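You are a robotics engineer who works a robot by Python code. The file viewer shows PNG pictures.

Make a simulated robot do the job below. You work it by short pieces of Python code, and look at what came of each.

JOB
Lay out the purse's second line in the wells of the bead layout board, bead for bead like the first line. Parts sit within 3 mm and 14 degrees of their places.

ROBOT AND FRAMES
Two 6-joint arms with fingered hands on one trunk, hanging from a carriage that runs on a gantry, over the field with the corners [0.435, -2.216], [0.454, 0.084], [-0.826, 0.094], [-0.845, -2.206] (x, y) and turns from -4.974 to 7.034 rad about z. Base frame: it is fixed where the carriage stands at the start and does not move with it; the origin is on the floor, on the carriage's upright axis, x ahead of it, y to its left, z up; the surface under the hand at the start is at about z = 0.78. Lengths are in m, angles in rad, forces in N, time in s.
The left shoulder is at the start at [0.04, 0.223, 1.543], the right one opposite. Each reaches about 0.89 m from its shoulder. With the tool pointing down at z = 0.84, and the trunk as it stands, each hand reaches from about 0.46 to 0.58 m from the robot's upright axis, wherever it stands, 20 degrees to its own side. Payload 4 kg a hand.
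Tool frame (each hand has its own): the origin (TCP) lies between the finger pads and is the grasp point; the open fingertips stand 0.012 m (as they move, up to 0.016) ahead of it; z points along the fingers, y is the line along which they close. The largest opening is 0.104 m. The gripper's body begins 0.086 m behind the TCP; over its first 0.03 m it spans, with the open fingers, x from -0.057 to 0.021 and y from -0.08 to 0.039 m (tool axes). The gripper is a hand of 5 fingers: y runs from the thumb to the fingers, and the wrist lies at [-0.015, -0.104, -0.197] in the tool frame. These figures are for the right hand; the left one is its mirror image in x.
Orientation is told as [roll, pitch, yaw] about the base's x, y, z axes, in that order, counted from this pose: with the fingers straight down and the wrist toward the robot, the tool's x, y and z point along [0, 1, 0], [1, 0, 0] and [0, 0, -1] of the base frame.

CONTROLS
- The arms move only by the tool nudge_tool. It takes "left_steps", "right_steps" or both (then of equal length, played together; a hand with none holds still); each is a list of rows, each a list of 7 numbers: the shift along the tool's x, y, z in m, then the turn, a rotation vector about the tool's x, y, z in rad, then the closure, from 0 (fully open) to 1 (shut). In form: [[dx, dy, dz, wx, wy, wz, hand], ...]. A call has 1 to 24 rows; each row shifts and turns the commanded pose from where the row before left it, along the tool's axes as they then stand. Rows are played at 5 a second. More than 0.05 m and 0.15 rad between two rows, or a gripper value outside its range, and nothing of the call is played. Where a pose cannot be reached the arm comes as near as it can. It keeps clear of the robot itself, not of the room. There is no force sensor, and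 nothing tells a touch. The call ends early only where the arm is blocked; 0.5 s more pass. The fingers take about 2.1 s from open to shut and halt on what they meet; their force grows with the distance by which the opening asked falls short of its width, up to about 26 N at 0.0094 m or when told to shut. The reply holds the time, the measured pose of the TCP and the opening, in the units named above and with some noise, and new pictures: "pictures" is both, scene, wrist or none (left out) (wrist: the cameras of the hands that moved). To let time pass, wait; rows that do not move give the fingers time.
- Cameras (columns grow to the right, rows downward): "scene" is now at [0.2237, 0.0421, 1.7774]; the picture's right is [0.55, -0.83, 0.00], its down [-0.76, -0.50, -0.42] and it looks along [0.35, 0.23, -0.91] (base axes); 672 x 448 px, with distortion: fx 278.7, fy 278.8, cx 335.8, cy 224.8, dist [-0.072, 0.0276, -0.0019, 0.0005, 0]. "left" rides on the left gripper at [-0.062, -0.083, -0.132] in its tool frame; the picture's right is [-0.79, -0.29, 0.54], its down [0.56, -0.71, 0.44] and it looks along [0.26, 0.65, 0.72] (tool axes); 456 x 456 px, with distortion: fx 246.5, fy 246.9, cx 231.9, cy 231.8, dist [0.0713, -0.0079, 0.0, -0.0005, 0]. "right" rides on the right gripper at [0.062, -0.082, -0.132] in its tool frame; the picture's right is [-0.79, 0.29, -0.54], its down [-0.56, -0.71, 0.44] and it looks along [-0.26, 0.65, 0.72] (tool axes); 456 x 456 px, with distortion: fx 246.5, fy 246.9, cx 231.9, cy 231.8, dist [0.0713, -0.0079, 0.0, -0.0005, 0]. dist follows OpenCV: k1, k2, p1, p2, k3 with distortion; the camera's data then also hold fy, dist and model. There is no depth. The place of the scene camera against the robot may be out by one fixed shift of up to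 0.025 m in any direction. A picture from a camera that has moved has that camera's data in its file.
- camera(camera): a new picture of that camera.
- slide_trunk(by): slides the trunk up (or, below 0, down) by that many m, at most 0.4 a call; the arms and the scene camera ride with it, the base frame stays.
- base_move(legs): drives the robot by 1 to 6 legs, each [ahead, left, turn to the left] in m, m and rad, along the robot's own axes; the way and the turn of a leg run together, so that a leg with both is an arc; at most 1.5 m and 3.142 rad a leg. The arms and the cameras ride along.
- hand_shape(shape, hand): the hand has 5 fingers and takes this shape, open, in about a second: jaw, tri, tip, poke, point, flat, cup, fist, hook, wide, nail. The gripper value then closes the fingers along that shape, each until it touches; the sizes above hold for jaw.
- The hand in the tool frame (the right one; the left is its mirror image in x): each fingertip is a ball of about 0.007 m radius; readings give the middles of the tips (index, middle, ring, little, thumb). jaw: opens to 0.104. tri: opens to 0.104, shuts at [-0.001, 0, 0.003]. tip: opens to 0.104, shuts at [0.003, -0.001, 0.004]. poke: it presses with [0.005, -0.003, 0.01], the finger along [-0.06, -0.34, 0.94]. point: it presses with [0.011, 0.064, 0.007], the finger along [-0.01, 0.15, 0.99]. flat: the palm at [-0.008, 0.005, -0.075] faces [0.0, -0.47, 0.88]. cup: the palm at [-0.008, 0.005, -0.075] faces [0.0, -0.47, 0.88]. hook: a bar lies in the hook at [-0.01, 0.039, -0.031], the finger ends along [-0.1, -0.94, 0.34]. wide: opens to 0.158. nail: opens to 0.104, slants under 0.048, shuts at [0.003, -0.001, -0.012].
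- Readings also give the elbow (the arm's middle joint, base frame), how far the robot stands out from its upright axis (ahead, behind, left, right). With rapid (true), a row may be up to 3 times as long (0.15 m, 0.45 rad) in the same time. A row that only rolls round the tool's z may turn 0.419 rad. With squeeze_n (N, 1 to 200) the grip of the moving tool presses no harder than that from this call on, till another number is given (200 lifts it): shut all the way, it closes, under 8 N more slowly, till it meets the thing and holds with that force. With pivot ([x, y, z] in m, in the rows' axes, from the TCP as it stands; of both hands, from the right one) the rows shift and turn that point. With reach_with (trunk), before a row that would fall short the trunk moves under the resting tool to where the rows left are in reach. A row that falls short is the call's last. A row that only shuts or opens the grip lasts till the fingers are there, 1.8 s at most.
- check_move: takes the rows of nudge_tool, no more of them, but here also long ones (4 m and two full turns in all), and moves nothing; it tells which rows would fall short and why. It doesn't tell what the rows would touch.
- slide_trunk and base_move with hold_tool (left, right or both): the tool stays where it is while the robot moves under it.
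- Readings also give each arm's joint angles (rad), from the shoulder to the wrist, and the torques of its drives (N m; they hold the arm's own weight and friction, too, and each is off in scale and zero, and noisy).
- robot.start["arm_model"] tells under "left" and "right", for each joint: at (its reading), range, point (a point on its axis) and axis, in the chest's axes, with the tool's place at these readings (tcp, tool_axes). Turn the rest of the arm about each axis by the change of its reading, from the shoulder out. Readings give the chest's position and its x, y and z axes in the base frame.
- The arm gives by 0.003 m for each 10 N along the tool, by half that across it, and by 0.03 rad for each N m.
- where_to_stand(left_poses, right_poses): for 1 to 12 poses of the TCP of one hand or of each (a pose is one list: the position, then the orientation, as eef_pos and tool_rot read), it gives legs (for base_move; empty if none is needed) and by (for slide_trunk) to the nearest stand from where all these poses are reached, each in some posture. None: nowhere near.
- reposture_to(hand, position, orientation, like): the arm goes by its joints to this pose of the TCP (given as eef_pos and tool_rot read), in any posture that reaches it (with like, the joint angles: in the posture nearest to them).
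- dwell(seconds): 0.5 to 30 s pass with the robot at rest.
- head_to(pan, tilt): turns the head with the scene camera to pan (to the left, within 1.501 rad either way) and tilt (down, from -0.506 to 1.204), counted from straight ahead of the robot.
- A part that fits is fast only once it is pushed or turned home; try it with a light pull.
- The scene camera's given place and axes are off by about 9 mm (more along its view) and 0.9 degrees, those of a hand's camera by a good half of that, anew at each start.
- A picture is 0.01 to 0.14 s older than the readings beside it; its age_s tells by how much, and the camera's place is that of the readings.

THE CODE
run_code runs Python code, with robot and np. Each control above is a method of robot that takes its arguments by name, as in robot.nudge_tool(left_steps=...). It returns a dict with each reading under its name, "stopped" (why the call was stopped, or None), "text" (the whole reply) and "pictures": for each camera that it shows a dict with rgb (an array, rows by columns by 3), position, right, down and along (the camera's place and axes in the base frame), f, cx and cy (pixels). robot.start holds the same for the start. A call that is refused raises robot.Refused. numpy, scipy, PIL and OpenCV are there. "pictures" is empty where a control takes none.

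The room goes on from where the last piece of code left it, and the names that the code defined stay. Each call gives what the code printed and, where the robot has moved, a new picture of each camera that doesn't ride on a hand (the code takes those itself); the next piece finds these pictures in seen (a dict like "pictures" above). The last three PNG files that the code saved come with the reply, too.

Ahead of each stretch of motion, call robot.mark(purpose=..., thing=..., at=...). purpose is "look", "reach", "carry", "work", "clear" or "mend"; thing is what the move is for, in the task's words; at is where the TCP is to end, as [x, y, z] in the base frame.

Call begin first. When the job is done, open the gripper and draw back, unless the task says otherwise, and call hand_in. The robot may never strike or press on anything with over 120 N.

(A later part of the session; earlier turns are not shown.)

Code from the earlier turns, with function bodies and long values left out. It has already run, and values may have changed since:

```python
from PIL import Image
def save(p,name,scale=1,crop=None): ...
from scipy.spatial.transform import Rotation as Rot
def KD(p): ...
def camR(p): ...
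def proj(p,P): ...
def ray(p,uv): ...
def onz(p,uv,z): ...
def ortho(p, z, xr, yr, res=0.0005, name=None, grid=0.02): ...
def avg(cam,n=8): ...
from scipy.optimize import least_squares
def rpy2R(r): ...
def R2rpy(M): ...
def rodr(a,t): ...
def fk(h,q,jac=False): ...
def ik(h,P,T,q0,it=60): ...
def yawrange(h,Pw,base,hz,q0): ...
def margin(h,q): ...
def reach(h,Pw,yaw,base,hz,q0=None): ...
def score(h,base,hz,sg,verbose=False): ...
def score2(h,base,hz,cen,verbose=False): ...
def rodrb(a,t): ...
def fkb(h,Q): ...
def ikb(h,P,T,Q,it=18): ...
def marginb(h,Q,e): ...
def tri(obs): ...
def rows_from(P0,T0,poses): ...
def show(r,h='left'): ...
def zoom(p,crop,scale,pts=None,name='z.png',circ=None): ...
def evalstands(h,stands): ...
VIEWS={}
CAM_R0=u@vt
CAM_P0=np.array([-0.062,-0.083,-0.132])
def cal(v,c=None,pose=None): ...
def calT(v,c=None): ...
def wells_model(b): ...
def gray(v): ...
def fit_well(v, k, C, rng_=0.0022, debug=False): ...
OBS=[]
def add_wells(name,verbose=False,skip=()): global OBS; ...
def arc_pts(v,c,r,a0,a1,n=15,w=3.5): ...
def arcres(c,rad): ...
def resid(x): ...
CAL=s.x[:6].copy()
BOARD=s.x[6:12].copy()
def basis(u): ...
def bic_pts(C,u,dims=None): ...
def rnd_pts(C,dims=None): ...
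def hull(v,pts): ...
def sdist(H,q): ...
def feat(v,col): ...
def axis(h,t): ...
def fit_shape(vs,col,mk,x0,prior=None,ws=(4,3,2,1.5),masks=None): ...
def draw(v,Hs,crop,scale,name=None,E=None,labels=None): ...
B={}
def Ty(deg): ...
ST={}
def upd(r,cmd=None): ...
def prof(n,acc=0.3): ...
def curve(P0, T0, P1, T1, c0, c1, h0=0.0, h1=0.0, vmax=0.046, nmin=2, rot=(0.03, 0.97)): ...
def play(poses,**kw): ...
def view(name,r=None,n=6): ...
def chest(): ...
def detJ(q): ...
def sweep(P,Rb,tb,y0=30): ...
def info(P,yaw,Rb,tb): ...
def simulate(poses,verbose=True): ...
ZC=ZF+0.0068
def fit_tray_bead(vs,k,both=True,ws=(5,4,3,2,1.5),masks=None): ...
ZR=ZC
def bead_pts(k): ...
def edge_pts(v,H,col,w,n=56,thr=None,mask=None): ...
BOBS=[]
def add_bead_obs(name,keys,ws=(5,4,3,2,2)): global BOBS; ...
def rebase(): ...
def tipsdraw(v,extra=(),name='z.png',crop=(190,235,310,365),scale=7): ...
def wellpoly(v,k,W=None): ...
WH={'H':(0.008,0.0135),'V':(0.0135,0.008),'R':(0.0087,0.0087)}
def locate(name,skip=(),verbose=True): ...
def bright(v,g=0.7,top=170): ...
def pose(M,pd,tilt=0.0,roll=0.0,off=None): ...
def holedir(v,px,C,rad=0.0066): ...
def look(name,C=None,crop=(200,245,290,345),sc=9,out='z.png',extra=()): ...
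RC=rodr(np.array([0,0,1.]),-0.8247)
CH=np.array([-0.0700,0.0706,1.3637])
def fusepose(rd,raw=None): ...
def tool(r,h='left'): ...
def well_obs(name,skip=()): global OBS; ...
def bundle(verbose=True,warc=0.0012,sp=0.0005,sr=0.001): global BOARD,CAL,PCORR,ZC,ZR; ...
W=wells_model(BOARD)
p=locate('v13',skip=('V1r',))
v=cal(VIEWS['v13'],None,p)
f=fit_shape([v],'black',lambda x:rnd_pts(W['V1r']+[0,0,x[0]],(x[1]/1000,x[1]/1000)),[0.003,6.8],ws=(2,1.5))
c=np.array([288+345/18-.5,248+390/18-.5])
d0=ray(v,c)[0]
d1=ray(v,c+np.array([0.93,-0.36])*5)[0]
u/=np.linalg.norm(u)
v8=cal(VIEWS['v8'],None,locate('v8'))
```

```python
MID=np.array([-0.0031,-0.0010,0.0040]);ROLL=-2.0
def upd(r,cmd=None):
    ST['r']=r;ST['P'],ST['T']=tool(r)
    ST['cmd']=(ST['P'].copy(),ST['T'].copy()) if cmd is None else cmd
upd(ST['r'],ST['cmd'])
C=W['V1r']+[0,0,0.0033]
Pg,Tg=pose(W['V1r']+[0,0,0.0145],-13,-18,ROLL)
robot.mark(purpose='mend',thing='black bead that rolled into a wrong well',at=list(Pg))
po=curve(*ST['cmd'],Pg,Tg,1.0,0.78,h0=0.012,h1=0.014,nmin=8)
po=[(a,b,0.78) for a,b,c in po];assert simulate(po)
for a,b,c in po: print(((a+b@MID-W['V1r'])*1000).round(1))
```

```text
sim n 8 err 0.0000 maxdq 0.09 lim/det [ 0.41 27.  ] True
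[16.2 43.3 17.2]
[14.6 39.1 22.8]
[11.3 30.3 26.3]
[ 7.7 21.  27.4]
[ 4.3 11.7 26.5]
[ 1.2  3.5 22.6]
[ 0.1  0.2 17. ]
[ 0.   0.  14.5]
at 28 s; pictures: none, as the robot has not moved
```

```python
r=play(po);print(r['left_joint torques'],r['left_fingertips'])
def look(name,C=None,crop=(200,245,290,345),sc=9,out='z.png',extra=(),skip=()):
    view(name);p=locate(name,skip);v=cal(VIEWS[name],None,p);print('true-cmd',((p[0]-ST['cmd'][0])*1000).round(1),'tq',ST['r']['left_joint torques'])
    tp=p[0]+np.array(ST['r']['left_fingertips'])[[0,4]]@p[1].T
    if C is not None: print('tips-C',((tp-C)*1000).round(1).tolist(),'mid',((tp.mean(0)-C)*1000).round(1),'tips over board',((tp[:,2]-BOARD[2])*1000).round(1))
    draw(bright(v),([hull(v,rnd_pts(C))] if C is not None else [])+[wellpoly(v,k) for k in W]+[hull(v,rnd_pts(t)) for t in tp]+list(extra),crop,sc,out)
    return v,p
v,p=look('v14',C,skip=('V1r',));c=proj(v,C)[0].astype(int)
zoom(bright(avg('left',16),0.6,110),(c[0]-18,c[1]-18,c[0]+18,c[1]+18),20,name='z2.png');print(c)
```

```text
t 30.1 stop None pos [ 0.4803 -0.0231  0.8115] yaw 0.2 err mm [ 0.7  1.4 -0.4] mrad [-1.  0. -1.] w 0.0217
[6.58, 3.77, 0.11, 6.25, -1.19, 0.67, 0.17] [[-0.0076, 0.0182, 0.0043], [0.0097, -0.0044, -0.0476], [0.0262, -0.0072, -0.0547], [0.0422, -0.0097, -0.0615], [0.0004, -0.0197, 0.0024]]
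v14 wells 13 true-read mm/mrad [-0.3  0.8  0.3  0.5 -0.1 -2.6] res 0.42
true-cmd [ 0.4  2.2 -0.1] tq [6.58, 3.77, 0.11, 6.25, -1.19, 0.67, 0.17]
tips-C [[19.6, -2.2, 11.4], [-18.3, 5.9, 12.3]] mid [ 0.7  1.9 11.9] tips over board [14.7 15.6]
[243 300]
at 30 s; pictures: scene, z.png, z2.png
```

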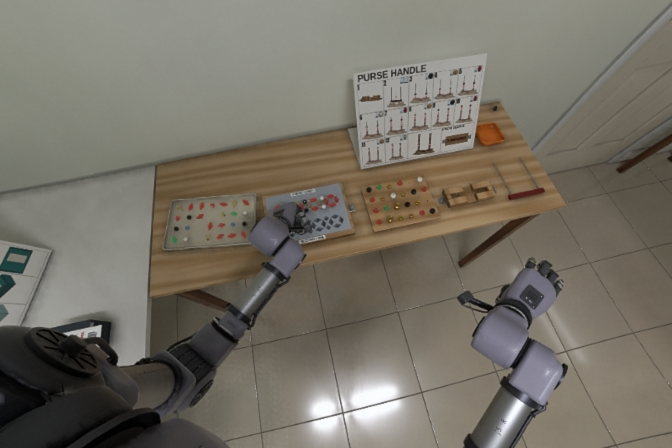

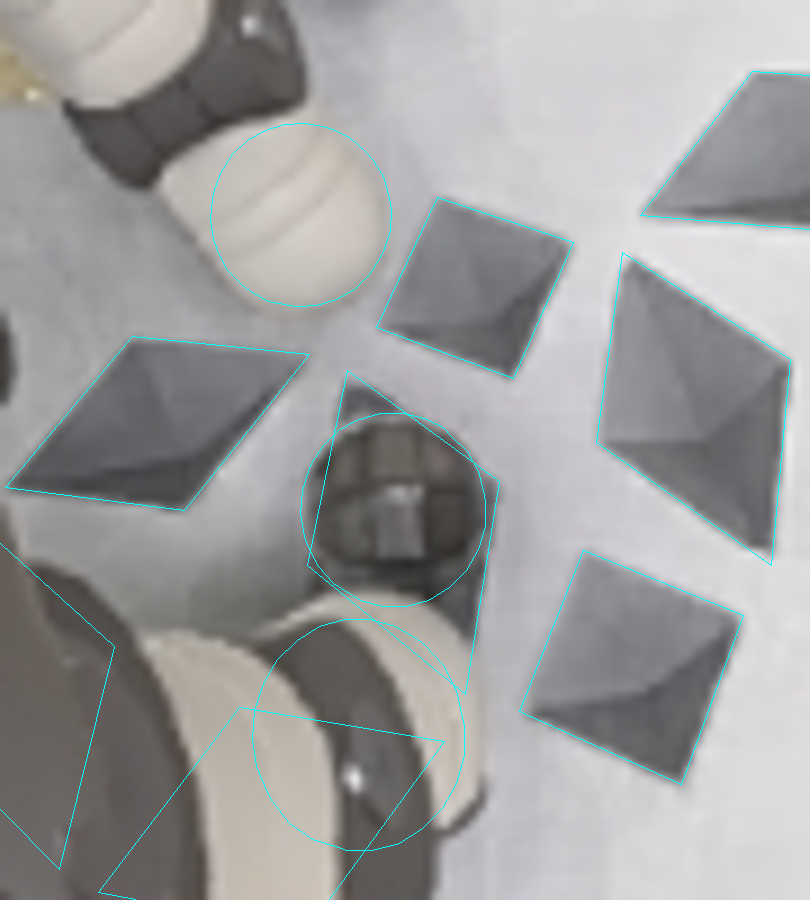

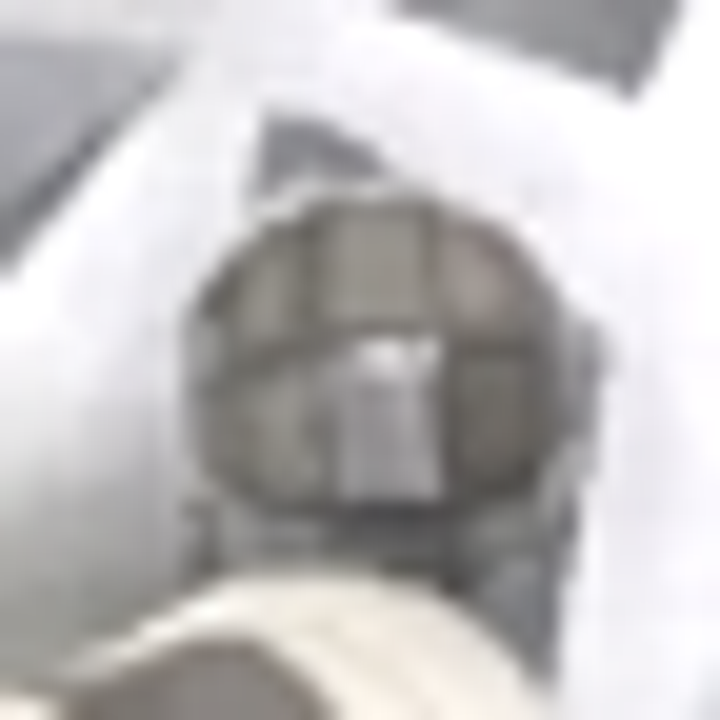

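```python
def plane(v,c,d): 
    d0=ray(v,c)[0];d1=ray(v,np.array(c)+np.array(d)*5)[0];n=np.cross(d0,d1);return n/np.linalg.norm(n),d0
v13=cal(VIEWS['v13'],None,locate('v13',('V1r',),False))
n1,d1=plane(v13,(306.7,269.2),(0.93,-0.36));n2,d2=plane(v,(243.5,301),(1,-0.03))
u=np.cross(n1,n2);u/=np.linalg.norm(u);u*=np.sign(u[2]);print(n1,n2,'two-plane axis',u,'dot rays',u@d1,u@d2)
u2=np.cross(n2,d2);u2*=np.sign(u2[2]);print('side-on axis',u2,np.degrees(np.arccos(u2[2])),np.degrees(np.arctan2(u2[1],u2[0])))
ST['cmd']=(p[0].copy(),ST['cmd'][1])
Pg,Tg=pose(W['V1r']+[0,0,0.0090],-13,-18,ROLL)
r=play(curve(*ST['cmd'],Pg,Tg,0.78,0.81,vmax=0.004));print(r['left_fingertips'])
v,p=look('v15',C,skip=('V1r',))
```

```text
[-0.8236  0.3863 -0.4153] [-0.8732  0.3515 -0.3377] two-plane axis [0.1575 0.8591 0.4869] dot rays -0.07815879696076881 -0.3075779980498055
side-on axis [0.2918 0.9319 0.2155] 77.55291942302182 72.61570111616298
t 31.0 stop None pos [ 0.4805 -0.0261  0.8078] yaw 0.2 err mm [ 0.9 -1.6  1.5] mrad [-3. -2. -1.] w 0.0199
[[-0.0073, 0.0152, 0.0042], [0.0097, -0.0044, -0.0476], [0.0265, -0.0081, -0.0551], [0.0422, -0.0097, -0.0615], [-0.0002, -0.0165, 0.0034]]
v15 wells 11 true-read mm/mrad [ 0.1  2.1 -0.4  0.1  0.1 -0.1] res 0.28
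true-cmd [1.  0.4 1. ] tq [5.35, 2.44, -0.02, 5.71, -1.1, 0.56, 0.12]
tips-C [[17.3, -3.5, 7.2], [-14.5, 3.3, 7.0]] mid [ 1.4 -0.1  7.1] tips over board [10.5 10.3]
at 31 s; pictures: scene, z.png
```

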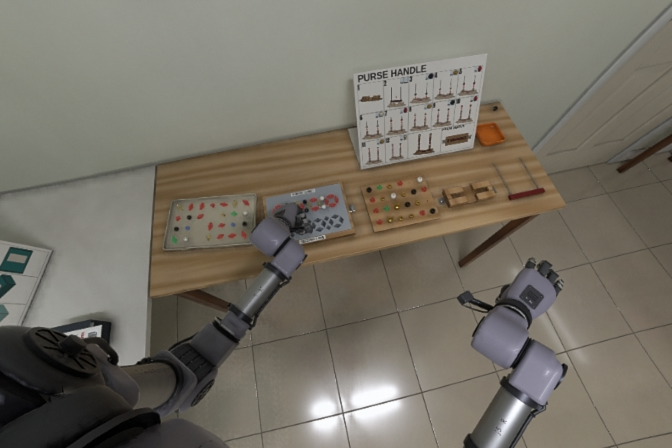

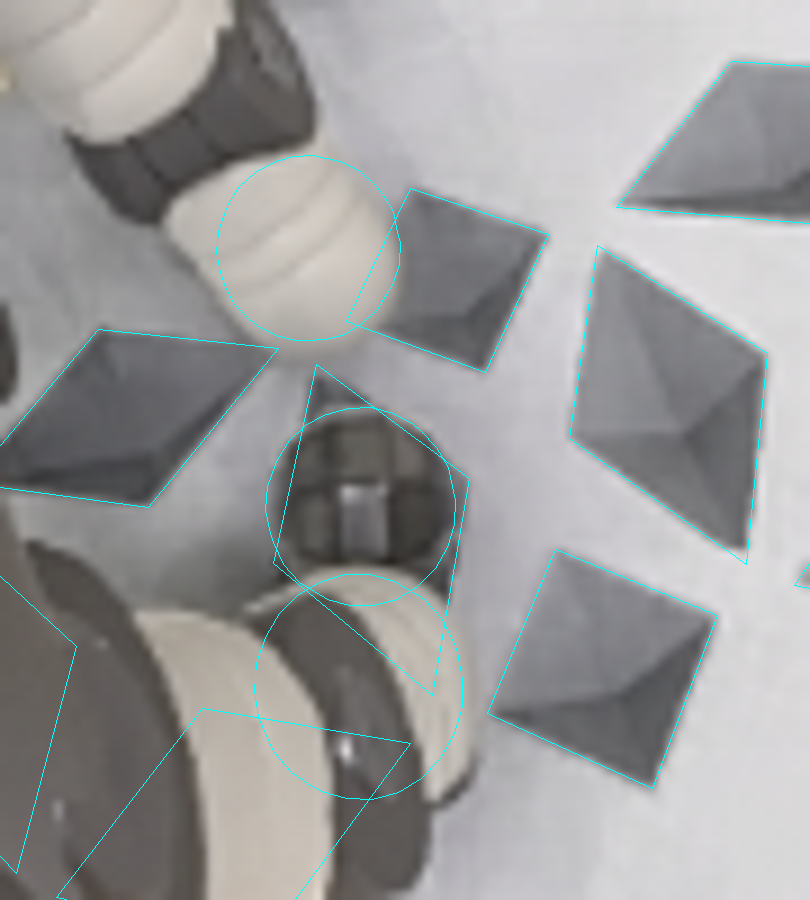

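```python
P,T=ST['cmd']
r=play([(P+[-0.001,0,-0.0015],T,0.81)]);print(r['left_fingertips'])
v,p=look('v16',C,skip=('V1r',))
```

```text
t 31.7 stop None pos [ 0.4797 -0.0256  0.8072] yaw 0.2 err mm [ 1.1 -1.1  2.3] mrad [-1. -2. -2.] w 0.019
[[-0.0065, 0.016, 0.0037], [0.0097, -0.0044, -0.0476], [0.026, -0.0078, -0.0555], [0.0422, -0.0097, -0.0615], [-0.0002, -0.0165, 0.0034]]
v16 wells 12 true-read mm/mrad [ 0.6  1.3  0.5 -0.1  0.1  0.2] res 0.29
true-cmd [1.8 0.1 2.8] tq [4.5, 1.37, 0.13, 4.14, -0.52, 0.17, 0.1]
tips-C [[17.8, -2.9, 7.6], [-14.8, 3.0, 7.2]] mid [1.5 0.  7.4] tips over board [10.9 10.5]
at 32 s; pictures: scene, z.png
```

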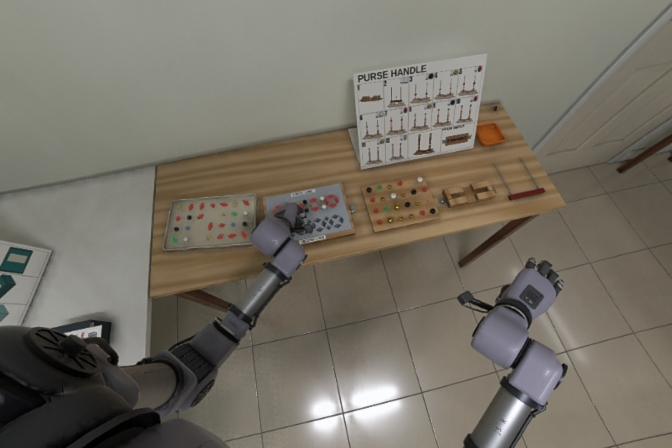

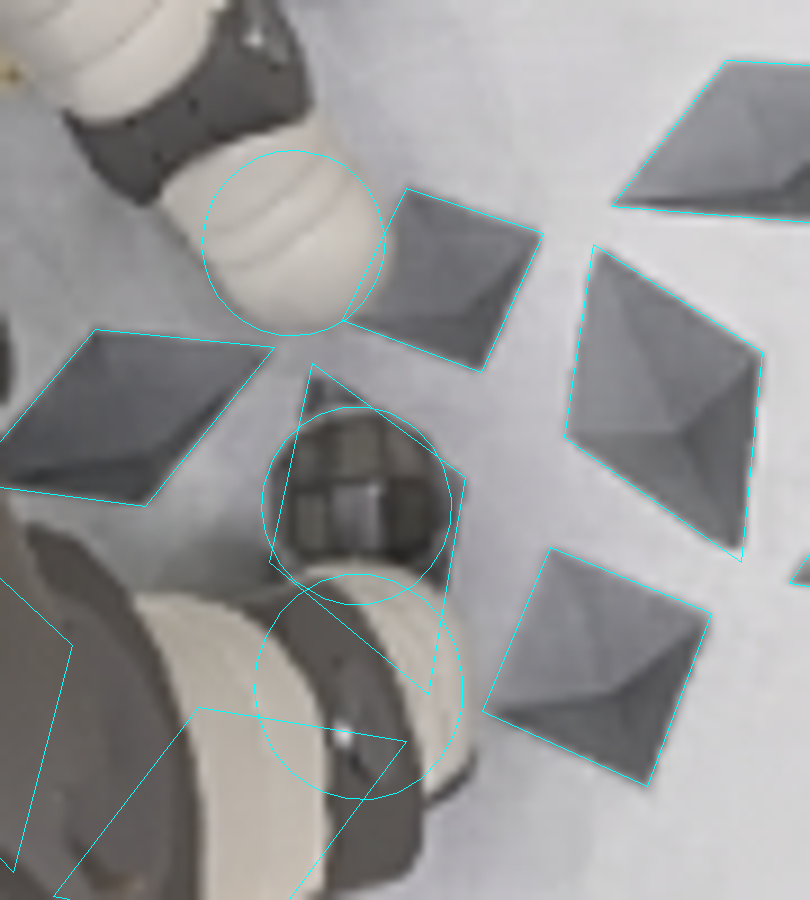

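```python
vt=calT(VIEWS['v1']);print(VIEWS['v1']['rd']['left_fingertips'])
for px in[(225,265),(227.5,262.8),(230,259)]:
    d=ray(vt,px)[0];print(px,[((vt['position']+d*(x-vt['position'][0])/d[0])*1000).round(1) for x in(-0.014,-0.0115,-0.0084,-0.005)])
vt=calT(VIEWS['v0']);print(VIEWS['v0']['rd']['left_fingertips'])
for px in[(261,427.5),(271.5,425.5),(281.5,423.5)]:
    d=ray(vt,px)[0];print(px,[((vt['position']+d*(z-vt['position'][2])/d[2])*1000).round(1) for z in(0.005,0.009,0.012)])
a=zoom(bright(VIEWS['v0'],0.7,200),(240,385,300,440),9,name=None);b=zoom(bright(VIEWS['v1'],0.7,200),(195,225,255,280),9,name=None)
c=zoom(bright(VIEWS['v16'],0.7,200),(210,300,270,355),9,name=None);d=zoom(bright(VIEWS['v4'],0.7,200),(205,235,265,290),9,name=None)
Image.fromarray(np.vstack([np.hstack([a,b]),np.hstack([c,d])])).save('z.png')
R1=avg('right',8);save(bright(R1,0.7,200),'r.png',2)
```

```text
[[-0.0084, 0.0201, -0.0104], [0.0099, -0.0042, -0.0465], [0.0263, -0.0067, -0.0545], [0.0417, -0.0084, -0.0626], [-0.001, -0.0232, -0.0132]]
(225, 265) [array([-14. ,   6.3, -19.8]), array([-11.5,  10.3, -14.5]), array([-8.4, 15.3, -7.8]), array([-5. , 20.8, -0.6])]
(227.5, 262.8) [array([-14. ,   9.9, -15.4]), array([-11.5,  14.1,  -9.9]), array([-8.4, 19.3, -3. ]), array([-5. , 25. ,  4.6])]
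(230, 259) [array([-14. ,  15.5,  -9.8]), array([-11.5,  20. ,  -3.9]), array([-8.4, 25.5,  3.3]), array([-5. , 31.6, 11.2])]
[[-0.0107, 0.0585, 0.0031], [0.0098, 0.0598, 0.0033], [0.0305, 0.0593, 0.0003], [0.055, 0.0547, -0.0182], [0.0001, -0.0597, 0.0019]]
(261, 427.5) [array([  7.1, -65.1,   5. ]), array([  9.3, -64.8,   9. ]), array([ 10.9, -64.6,  12. ])]
(271.5, 425.5) [array([  1.6, -66.1,   5. ]), array([  3.5, -65.8,   9. ]), array([  5. , -65.6,  12. ])]
(281.5, 423.5) [array([ -3.6, -66.9,   5. ]), array([ -1.7, -66.6,   9. ]), array([ -0.4, -66.5,  12. ])]
at 32 s; pictures: z.png, r.png
```

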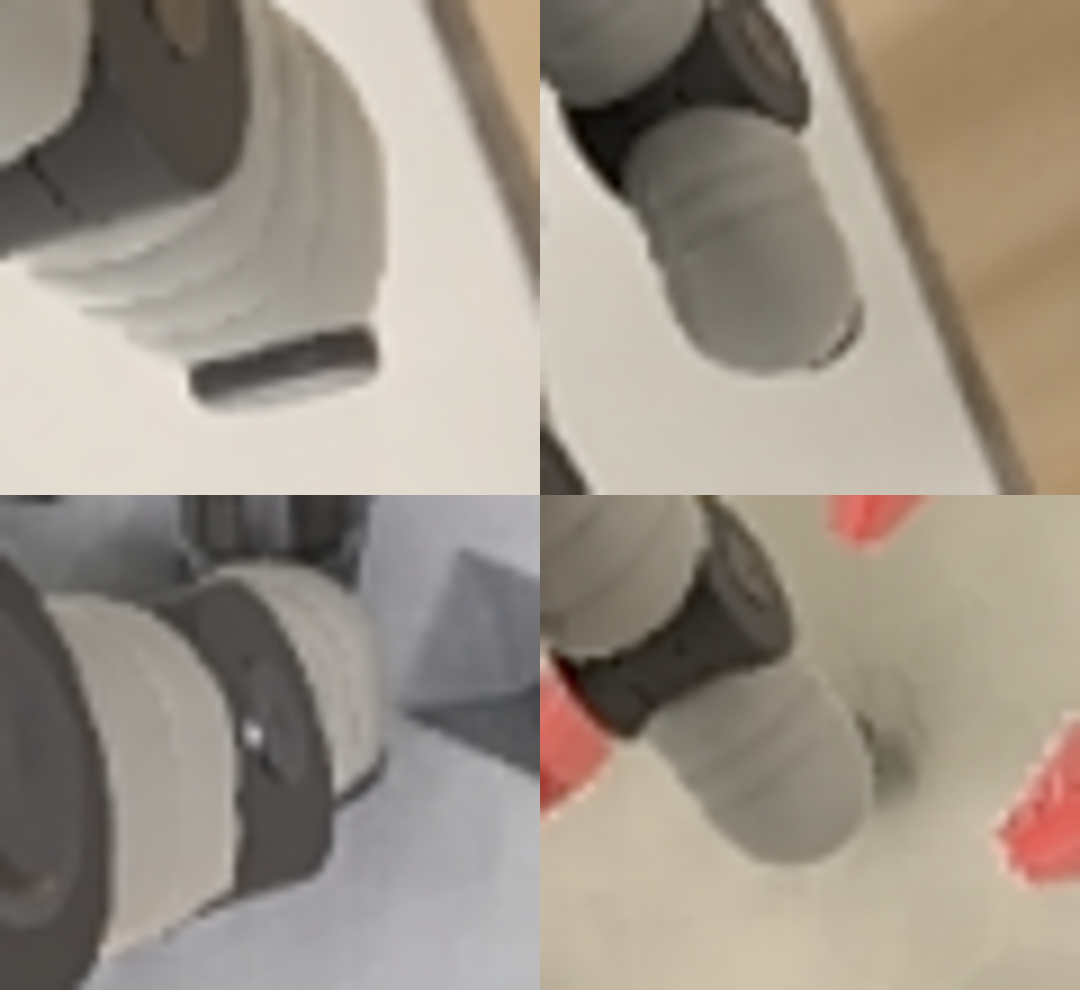

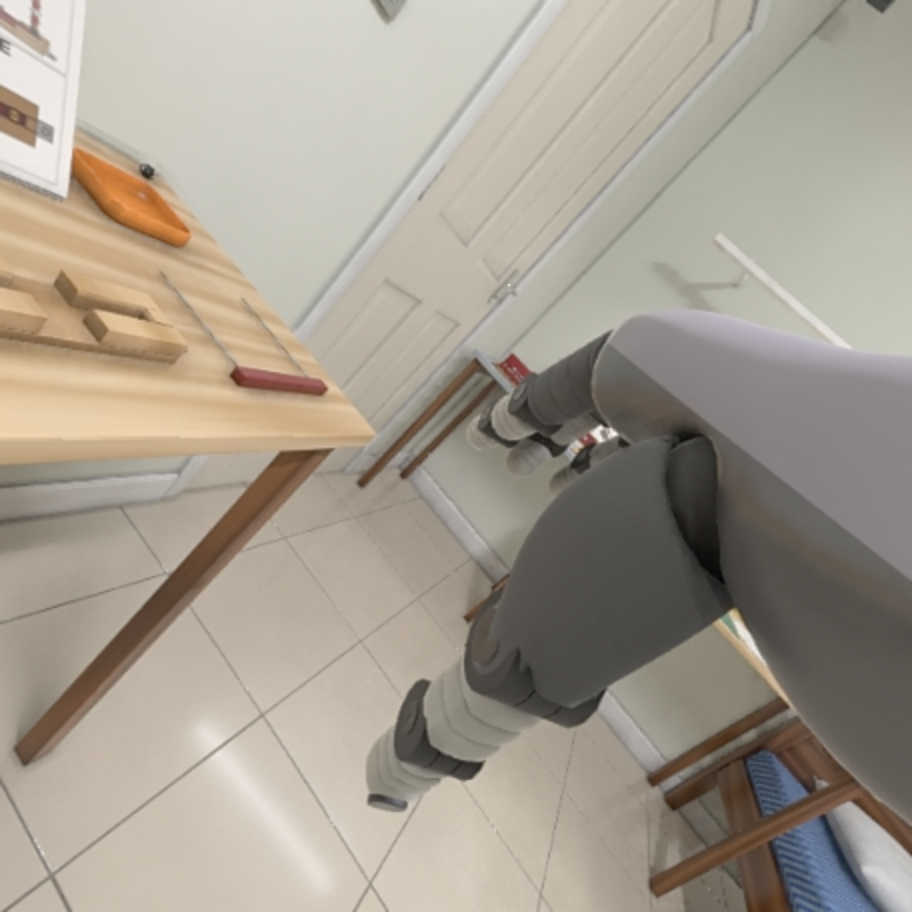

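```python
for n in('v14','v15','v16'): well_obs(n,skip=('V1r',))
def bundle(verbose=True,warc=0.0012,sp=0.0006,sr=0.0012,apply=True,zprior=None):
    global CAL,BOARD,ZC,ZR,PCORR
    keys=sorted(set(o[1] for o in BOBS));names=sorted(set(o[0] for o in OBS)|set(o[0] for o in BOBS));PT={n:tool(VIEWS[n]['rd']) for n in names}
    O1={n:[o for o in OBS if o[0]==n] for n in names};O2={n:[o for o in BOBS if o[0]==n] for n in names};nb=16+2*len(keys)
    def vres(x,i,W):
        n=names[i];P,T=PT[n];d=x[nb+6*i:][:6];v=cal(VIEWS[n],x[:6],(P+d[:3],Rot.from_rotvec(d[3:]).as_matrix()@T));out=[d/([sp]*3+[sr]*3)]
        oo=O1[n]
        if oo: out.append(((proj(v,[W[o[1]] for o in oo])-[o[2] for o in oo])/0.12).ravel())
        oo=O2[n]
        if oo: out.append(((proj(v,[[*x[16+2*keys.index(o[1]):][:2],x[14] if o[1][0]=='b' else x[15]] for o in oo])-[o[2] for o in oo])/np.array([o[3] for o in oo])[:,None]).ravel())
        return np.concatenate(out)
    def gres(x):
        c=x[:6];return np.concatenate([a/warc for a in arcres(c,[x[12]]*4+[x[13]])]+[c[:3]/0.005,c[3:]/0.01,[(x[12]-0.007)/0.001,(x[13]-0.008)/0.001,(x[14]-x[15]-0.0005)/0.0007]]+([[(c[2]-zprior)/0.0001]] if zprior is not None else []))
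    def parts(x): W=wells_model(x[6:12]);return [vres(x,i,W) for i in range(len(names))]+[gres(x)]
    x=np.r_[CAL,BOARD,0.007,0.0075,ZC,ZR,np.concatenate([B[k]['xy'] for k in keys]),np.zeros(6*len(names))]
    for it in range(4):
        p0=parts(x);r0=np.concatenate(p0);off=np.r_[0,np.cumsum([len(a) for a in p0])];J=np.zeros((len(r0),len(x)));W_=wells_model(x[6:12])
        for j in range(len(x)):
            y=x.copy();y[j]+=1e-5
            if j<nb: J[:,j]=(np.concatenate(parts(y))-r0)/1e-5
            else: i=(j-nb)//6;J[off[i]:off[i+1],j]=(vres(y,i,W_)-p0[i])/1e-5
        w=1/np.sqrt(np.maximum(1,np.abs(r0)/2.5)) if it else np.ones(len(r0))
        x-=np.linalg.lstsq(J*w[:,None],r0*w,rcond=None)[0]
    sd=np.sqrt(np.diag(np.linalg.inv(J.T@J)));r0=np.concatenate(parts(x))
    pc=dict(zip(names,(x[nb:].reshape(-1,6)*1000).round(1).tolist()))
    if apply:
        CAL=x[:6].copy();BOARD=x[6:12].copy();ZC,ZR=x[14:16];PCORR=pc
        for i,k in enumerate(keys): B[k]['xy']=x[16+2*i:][:2].copy()
    if verbose:
        print('CAL',x[:6],sd[:6]);print('BOARD',x[6:12],sd[6:12]);print('rad,ZC,ZR',x[12:16],sd[12:16],'chi2',(r0**2).sum().round(1),len(r0))
        print('arcs',[round(float(a.mean()*1000),2) for a in arcres(x[:6],[x[12]]*4+[x[13]])])
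        if verbose>1: print('pose corr (mm,mrad)',pc)
bundle(2,warc=0.03,apply=False);bundle(2,apply=False);bundle(1,apply=False,zprior=0.0)
```

```text
CAL [-0.0029  0.0075  0.     -0.0041  0.0025  0.0021] [0.0005 0.0005 0.0008 0.001  0.0007 0.0031]
BOARD [ 0.4781 -0.0408  0.7971 -0.0013  0.0561  0.016 ] [0.0005 0.0004 0.0009 0.003  0.0002 0.    ]
rad,ZC,ZR [0.007  0.008  0.7929 0.7923] [0.001  0.001  0.0012 0.0014] chi2 108.6 553
arcs [0.65, 0.15, 0.23, -0.79, -0.38, -0.51]
pose corr (mm,mrad) {'v0': [0.1, 0.0, 0.0, -0.1, -0.1, 0.1], 'v10': [-0.7, 0.0, -0.8, -0.4, 0.2, 1.1], 'v11': [-0.6, -0.1, -0.0, -0.7, 0.1, 0.6], 'v12': [0.8, -0.6, 0.5, -0.4, -0.1, -0.4], 'v13': [-0.7, 0.9, -0.6, 0.1, 0.3, 0.4], 'v14': [-0.3, -0.5, 0.5, 1.4, -0.5, -2.6], 'v15': [0.1, 0.8, -0.2, 0.4, -0.1, 0.0], 'v16': [0.6, -0.0, 0.6, -0.1, -0.0, 0.4], 'v2': [-0.0, -0.2, -0.3, -0.3, -0.0, -0.9], 'v3': [0.2, -0.2, 0.8, -0.8, 0.1, -0.1], 'v4': [0.2, -0.1, 0.2, 0.0, -0.1, -0.2], 'v5': [-0.3, 0.1, -0.2, -0.0, 0.0, 0.1], 'v8': [0.0, -0.3, -0.4, -0.0, 0.0, 0.6], 'v9': [0.5, 0.2, -0.1, 0.2, 0.1, 0.9]}
CAL [-0.0033  0.0071  0.0017 -0.0047  0.0025  0.0044] [0.0004 0.0005 0.0005 0.0009 0.0007 0.0027]
BOARD [ 0.4779 -0.0412  0.7954 -0.0035  0.0561  0.016 ] [0.0004 0.0003 0.0006 0.0027 0.0001 0.    ]
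rad,ZC,ZR [0.0071 0.0079 0.7912 0.7905] [0.0003 0.0004 0.001  0.0012] chi2 139.0 553
arcs [-0.36, -0.01, 0.7, -0.2, -0.0, -0.18]
pose corr (mm,mrad) {'v0': [0.2, 0.2, 0.0, 0.0, -0.2, 0.3], 'v10': [-0.9, 0.1, -0.7, -0.5, 0.3, 1.2], 'v11': [-0.6, -0.5, 0.1, -0.9, 0.1, 0.7], 'v12': [0.8, -1.0, 0.6, -0.5, -0.1, -0.3], 'v13': [-0.7, 0.4, -0.5, -0.1, 0.3, 0.5], 'v14': [-0.3, 0.0, 0.3, 1.5, -0.4, -2.8], 'v15': [0.1, 1.3, -0.5, 0.6, 0.0, -0.1], 'v16': [0.6, 0.5, 0.4, 0.0, 0.1, 0.3], 'v2': [0.2, -0.4, -0.2, -0.4, -0.2, -0.9], 'v3': [0.5, -0.5, 0.9, -0.7, -0.0, -0.1], 'v4': [0.1, -0.2, 0.2, -0.0, -0.0, -0.2], 'v5': [-0.3, 0.0, -0.2, -0.0, 0.0, 0.1], 'v8': [-0.2, -0.3, -0.4, -0.1, 0.1, 0.6], 'v9': [0.3, 0.3, -0.0, 0.2, 0.1, 1.0]}
CAL [-0.0039  0.0063  0.0001 -0.0044  0.0022  0.0045] [0.0004 0.0004 0.0001 0.0009 0.0007 0.0027]
BOARD [ 0.4774 -0.0417  0.7964 -0.0036  0.0563  0.0161] [0.0004 0.0003 0.0005 0.0027 0.0001 0.    ]
rad,ZC,ZR [0.0069 0.0079 0.7925 0.7918] [0.0002 0.0003 0.0009 0.0011] chi2 150.7 554
arcs [-0.03, -0.01, 0.6, -0.33, -0.22, -0.04]
at 32 s; pictures: none, as the robot has not moved
```

```python
bundle(1,warc=0.004);W=wells_model(BOARD);C=W['V1r']+[0,0,0.0033]
for n in('v9','v12','v15','v16'):
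    p=locate(n,('V1r','R0f'),False);tp=p[0]+np.array(VIEWS[n]['rd']['left_fingertips'])[[0,4]]@p[1].T;print(n,'tips over board',((tp[:,2]-BOARD[2])*1000).round(1),'mid-C',((tp.mean(0)-C)*1000).round(1),'MID h',((p[0]+p[1]@MID-C)*1000).round(1))
p=locate('v14',('V1r',));print(p[0])
p=locate('v16',('V1r',));print(p[0],ST['cmd'][0])
```

```text
CAL [-0.0031  0.0074  0.0009 -0.0042  0.0025  0.0024] [0.0005 0.0005 0.0007 0.001  0.0007 0.003 ]
BOARD [ 0.4781 -0.041   0.7963 -0.0016  0.0561  0.016 ] [0.0004 0.0004 0.0007 0.003  0.0002 0.    ]
rad,ZC,ZR [0.007  0.008  0.792  0.7914] [0.0005 0.0007 0.0011 0.0013] chi2 114.1 553
arcs [0.25, 0.0, 0.55, -0.42, -0.12, -0.28]
v9 tips over board [8.6 8.5] mid-C [16.7 45.7  5.2] MID h [17.2 45.6  4.9]
v12 tips over board [8.1 9.5] mid-C [21.6 43.6  5.5] MID h [21.1 43.1  6.3]
v15 tips over board [8.9 8.7] mid-C [ 1.7 -0.8  5.5] MID h [ 1.4 -0.3  5.1]
v16 tips over board [9.3 8.9] mid-C [ 1.9 -0.7  5.8] MID h [ 1.1 -0.6  5.3]
v14 wells 13 true-read mm/mrad [-0.3 -0.2  0.4  0.6 -0.1 -2.4] res 0.45
[ 0.48   -0.0233  0.8119]
v16 wells 12 true-read mm/mrad [ 0.6  0.2  0.5 -0.1  0.   0.2] res 0.27
[ 0.4803 -0.0253  0.8077] [ 0.4785 -0.0245  0.8049]
at 32 s; pictures: none, as the robot has not moved
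```

```python
ST['cmd']=(np.array([0.4785,-0.0255,0.8050]),ST['cmd'][1]);T=ST['cmd'][1]
Pg=np.array([0.4792,-0.0247,0.8088])
r=play([(np.array([0.4788,-0.0251,0.8075]),T,0.81),(Pg,T,0.81),(Pg,T,0.85),(Pg,T,0.89),(Pg,T,0.925),(Pg,T,0.925)],squeeze_n=2);print(r['left_fingertips'])
v,p=look('v17',C,skip=('V1r',))
```

```text
t 34.5 stop None pos [ 0.4796 -0.0253  0.8083] yaw 0.2 err mm [ 0.4 -0.6 -0.5] mrad [-1.  0. -2.] w 0.0106
[[-0.0063, 0.0113, 0.0041], [0.0095, -0.0042, -0.0508], [0.0261, -0.0076, -0.0594], [0.0416, -0.0095, -0.0639], [-0.0008, -0.0127, 0.0028]]
v17 wells 11 true-read mm/mrad [ 0.   0.2  0.4 -0.  -0.1  0.2] res 0.29
true-cmd [ 0.5 -0.4 -0. ] tq [6.09, 3.16, 0.04, 6.7, -1.23, 0.6, 0.12]
tips-C [[12.8, -3.3, 6.8], [-11.2, 2.2, 7.3]] mid [ 0.8 -0.6  7. ] tips over board [10.1 10.6]
at 35 s; pictures: scene, z.png
```

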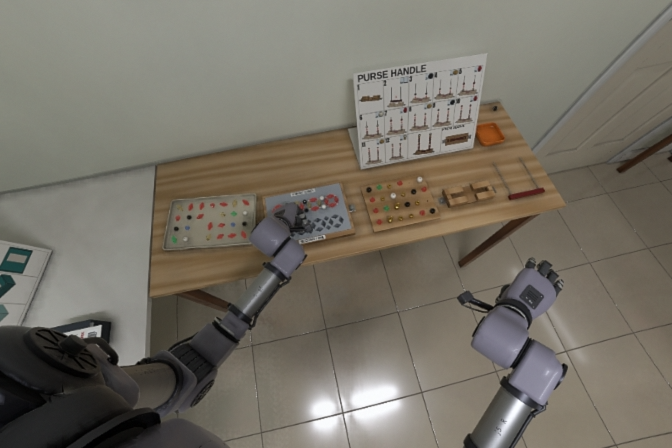

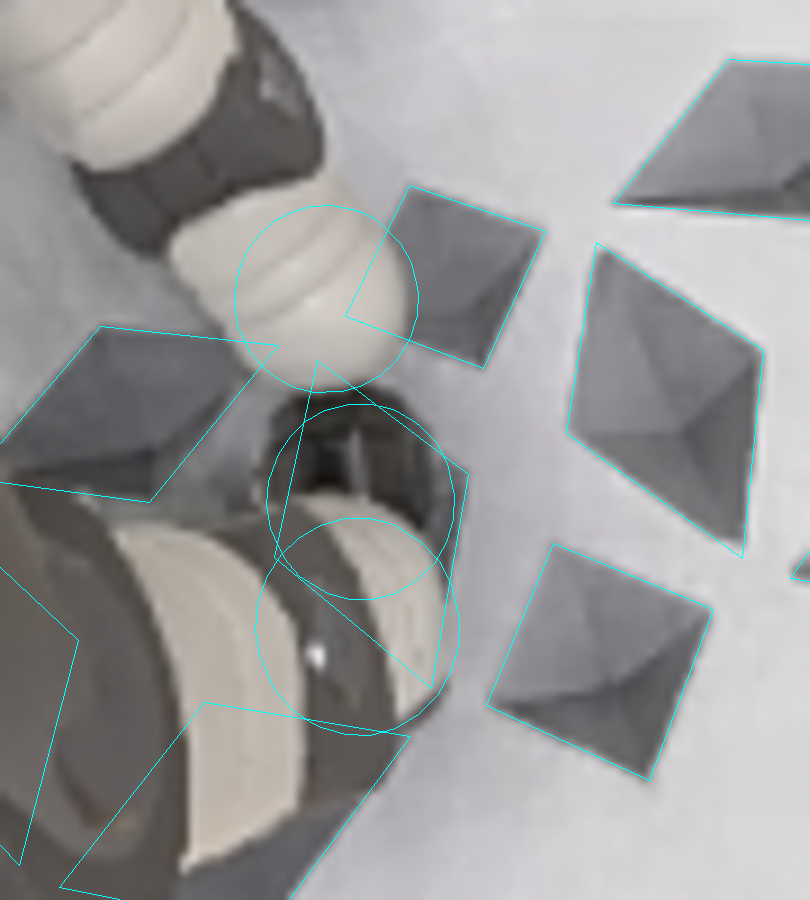

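```python
P,T=ST['cmd']
r=play([(P+[0,0,d],T,0.925) for d in(0.002,0.0045,0.0065)]);print(r['left_fingertips'])
v,p=look('v18',C,skip=('V1r',))
zoom(bright(v,0.7,160),(218,275,260,317),18,name='z2.png');
```

```text
t 35.6 stop None pos [ 0.4796 -0.0255  0.8153] yaw 0.2 err mm [ 0.4 -0.8 -0. ] mrad [-0. -0. -2.] w 0.0067
[[-0.0064, 0.0108, 0.004], [0.0096, -0.0044, -0.0486], [0.0266, -0.0074, -0.0557], [0.0421, -0.0096, -0.0608], [0.0001, -0.0108, 0.0034]]
v18 wells 11 true-read mm/mrad [-0.1  0.5 -0.2 -0.  -0.   0.5] res 0.27
true-cmd [ 0.4 -0.3 -0.2] tq [6.18, 3.72, 0.22, 6.54, -1.22, 0.65, 0.15]
tips-C [[12.2, -3.3, 13.2], [-9.5, 3.0, 12.6]] mid [ 1.4 -0.2 12.9] tips over board [16.5 15.9]
at 36 s; pictures: scene, z.png, z2.png
```

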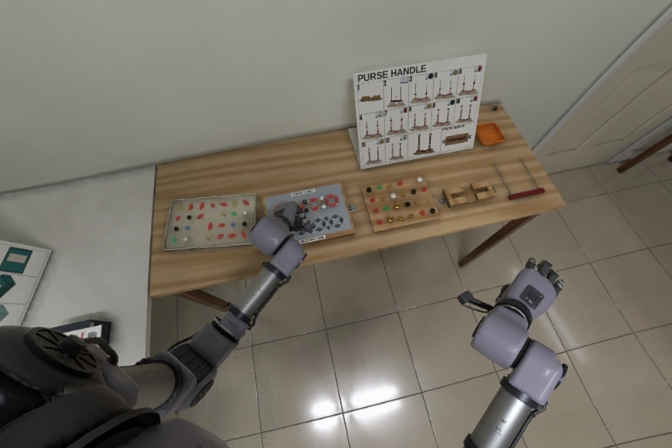

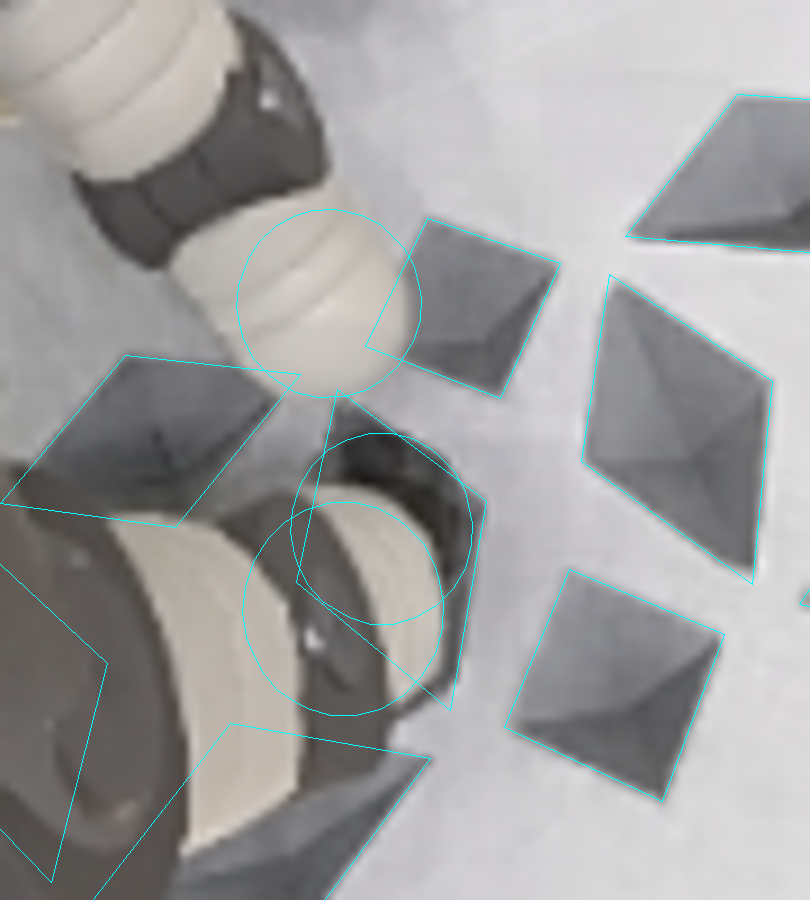

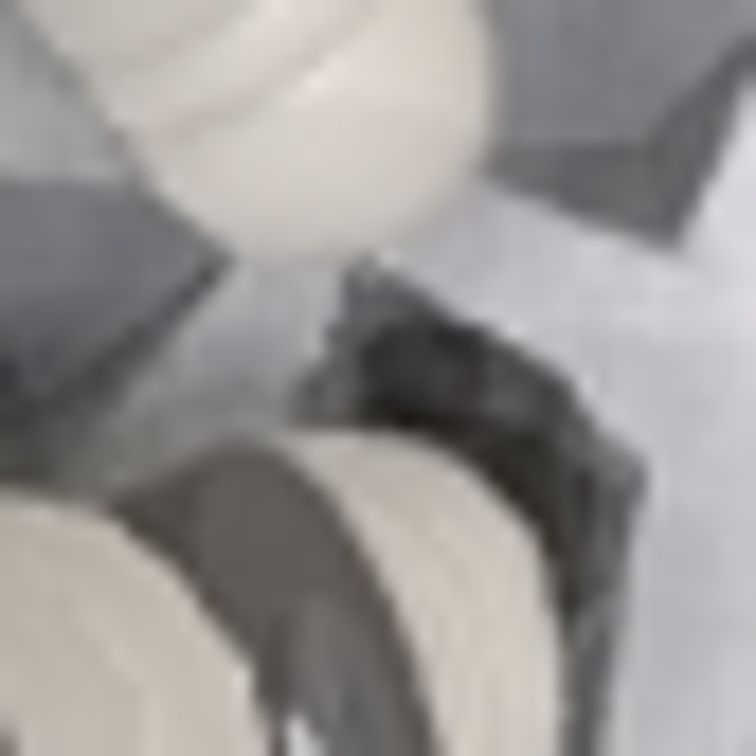

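```python
ST['cmd']=(p[0]+[0,0,0.0003],ST['cmd'][1])
GC=np.array([-0.0033,-0.0003,0.0040])
P1,T1=pose(W['V1r']+[0.002,0,0.0125],0,-15,ROLL,GC)
P2,_=pose(W['V1r']+[0.002,0,0.0093],0,-15,ROLL,GC)
P0,T0=ST['cmd']
po=[(P0,T0,0.83)]+curve(P0,T0,P1,T1,0.83,0.83,nmin=3)+[((P1+P2)/2,T1,0.83),(P2,T1,0.83)];assert simulate(po)
r=play(po);print(r['left_fingertips'])
v,p=look('v19',C,skip=('V1r',));print('GC-C',((p[0]+p[1]@GC-C)*1000).round(1))
zoom(bright(v,0.7,160),(218,275,260,317),18,name='z2.png');
```

```text
sim n 6 err 0.0000 maxdq 0.12 lim/det [ 0.42 26.94] True
t 37.3 stop None pos [ 0.4797 -0.0248  0.8088] yaw 13.4 err mm [ 0.1 -0.   0.2] mrad [-2. -1. -2.] w 0.0191
[[-0.0069, 0.015, 0.004], [0.0099, -0.0033, -0.0467], [0.0266, -0.0074, -0.0557], [0.0421, -0.0096, -0.0608], [0.0001, -0.0164, 0.0032]]
v19 wells 12 true-read mm/mrad [-0.4 -0.2  0.2 -0.1 -0.1  0.5] res 0.36
true-cmd [-0.2 -0.2  0.4] tq [7.4, 2.55, -0.18, 6.41, -1.28, 0.52, 0.14]
tips-C [[17.5, -0.1, 6.9], [-14.7, -0.6, 6.8]] mid [ 1.4 -0.3  6.8] tips over board [10.2 10.1]
GC-C [ 1.8 -0.2  6.4]
at 37 s; pictures: scene, z.png, z2.png
```

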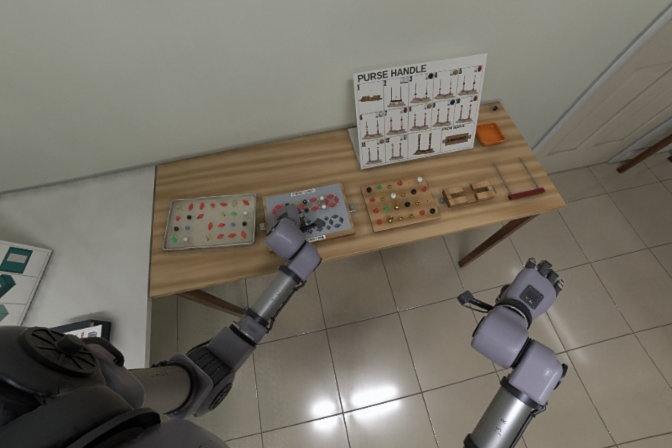

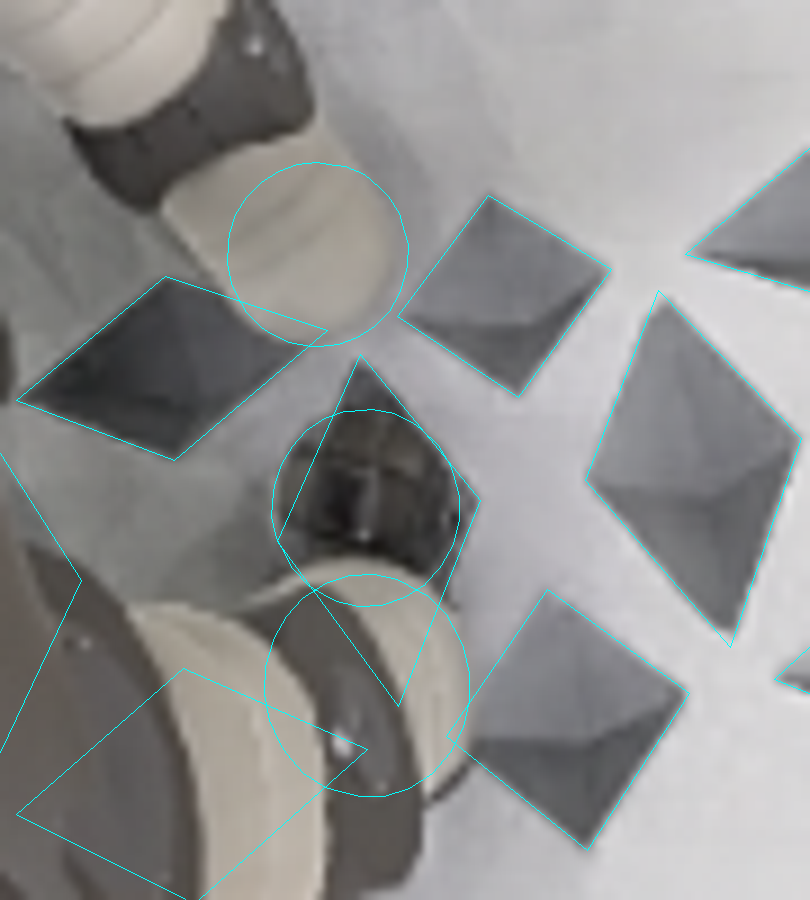

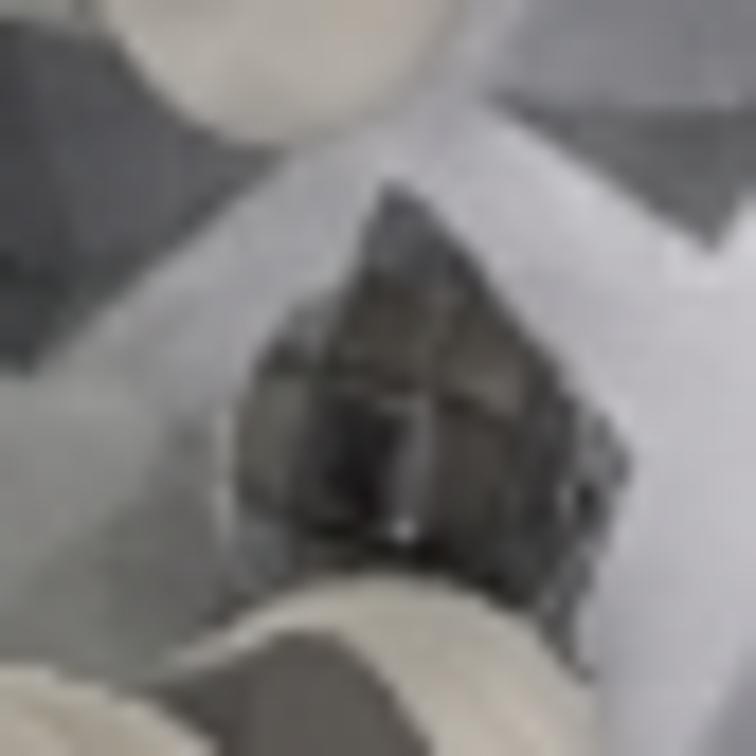

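```python
print(holedir(v,(250.3,301.7),C))
P,T=ST['cmd'];e=np.array([0.0065,0.0002,-0.0009])
po=[(P+e*[s_,s_,min(1,2*s_)],T,0.83) for s_ in(0.25,0.5,0.75,1.0)]+[(P+e,T,c) for c in(0.87,0.90,0.925)]
r=play(po,squeeze_n=2);print(r['left_fingertips'])
v,p=look('v20',C,skip=('V1r',));print('GC-C',((p[0]+p[1]@GC-C)*1000).round(1))
zoom(bright(v,0.7,160),(218,275,260,317),18,[proj(v,p[0]+p[1]@GC)[0]],name='z2.png');
```

```text
(array([-0.1839, -0.9436, -0.2752]), 106.0, -101)
t 48.7 stop None pos [ 0.4856 -0.0247  0.8087] yaw 13.4 err mm [-0.4 -0.2  1. ] mrad [-5.  3. -3.] w 0.018
[[-0.0064, 0.0133, 0.0033], [0.0099, -0.004, -0.0507], [0.0258, -0.0071, -0.0582], [0.0416, -0.0094, -0.0646], [0.0001, -0.0164, 0.0032]]
v20 wells 11 true-read mm/mrad [-0.6  0.4 -0.3  0.  -0.1  0.4] res 0.31
true-cmd [-1.   0.2  0.7] tq [6.91, 3.51, 0.2, 5.69, -1.56, 0.53, 0.18]
tips-C [[21.4, 0.9, 6.8], [-9.0, 0.1, 6.2]] mid [6.2 0.5 6.5] tips over board [10.1  9.5]
GC-C [7.5 0.4 5.8]
at 49 s; pictures: scene, z.png, z2.png
```

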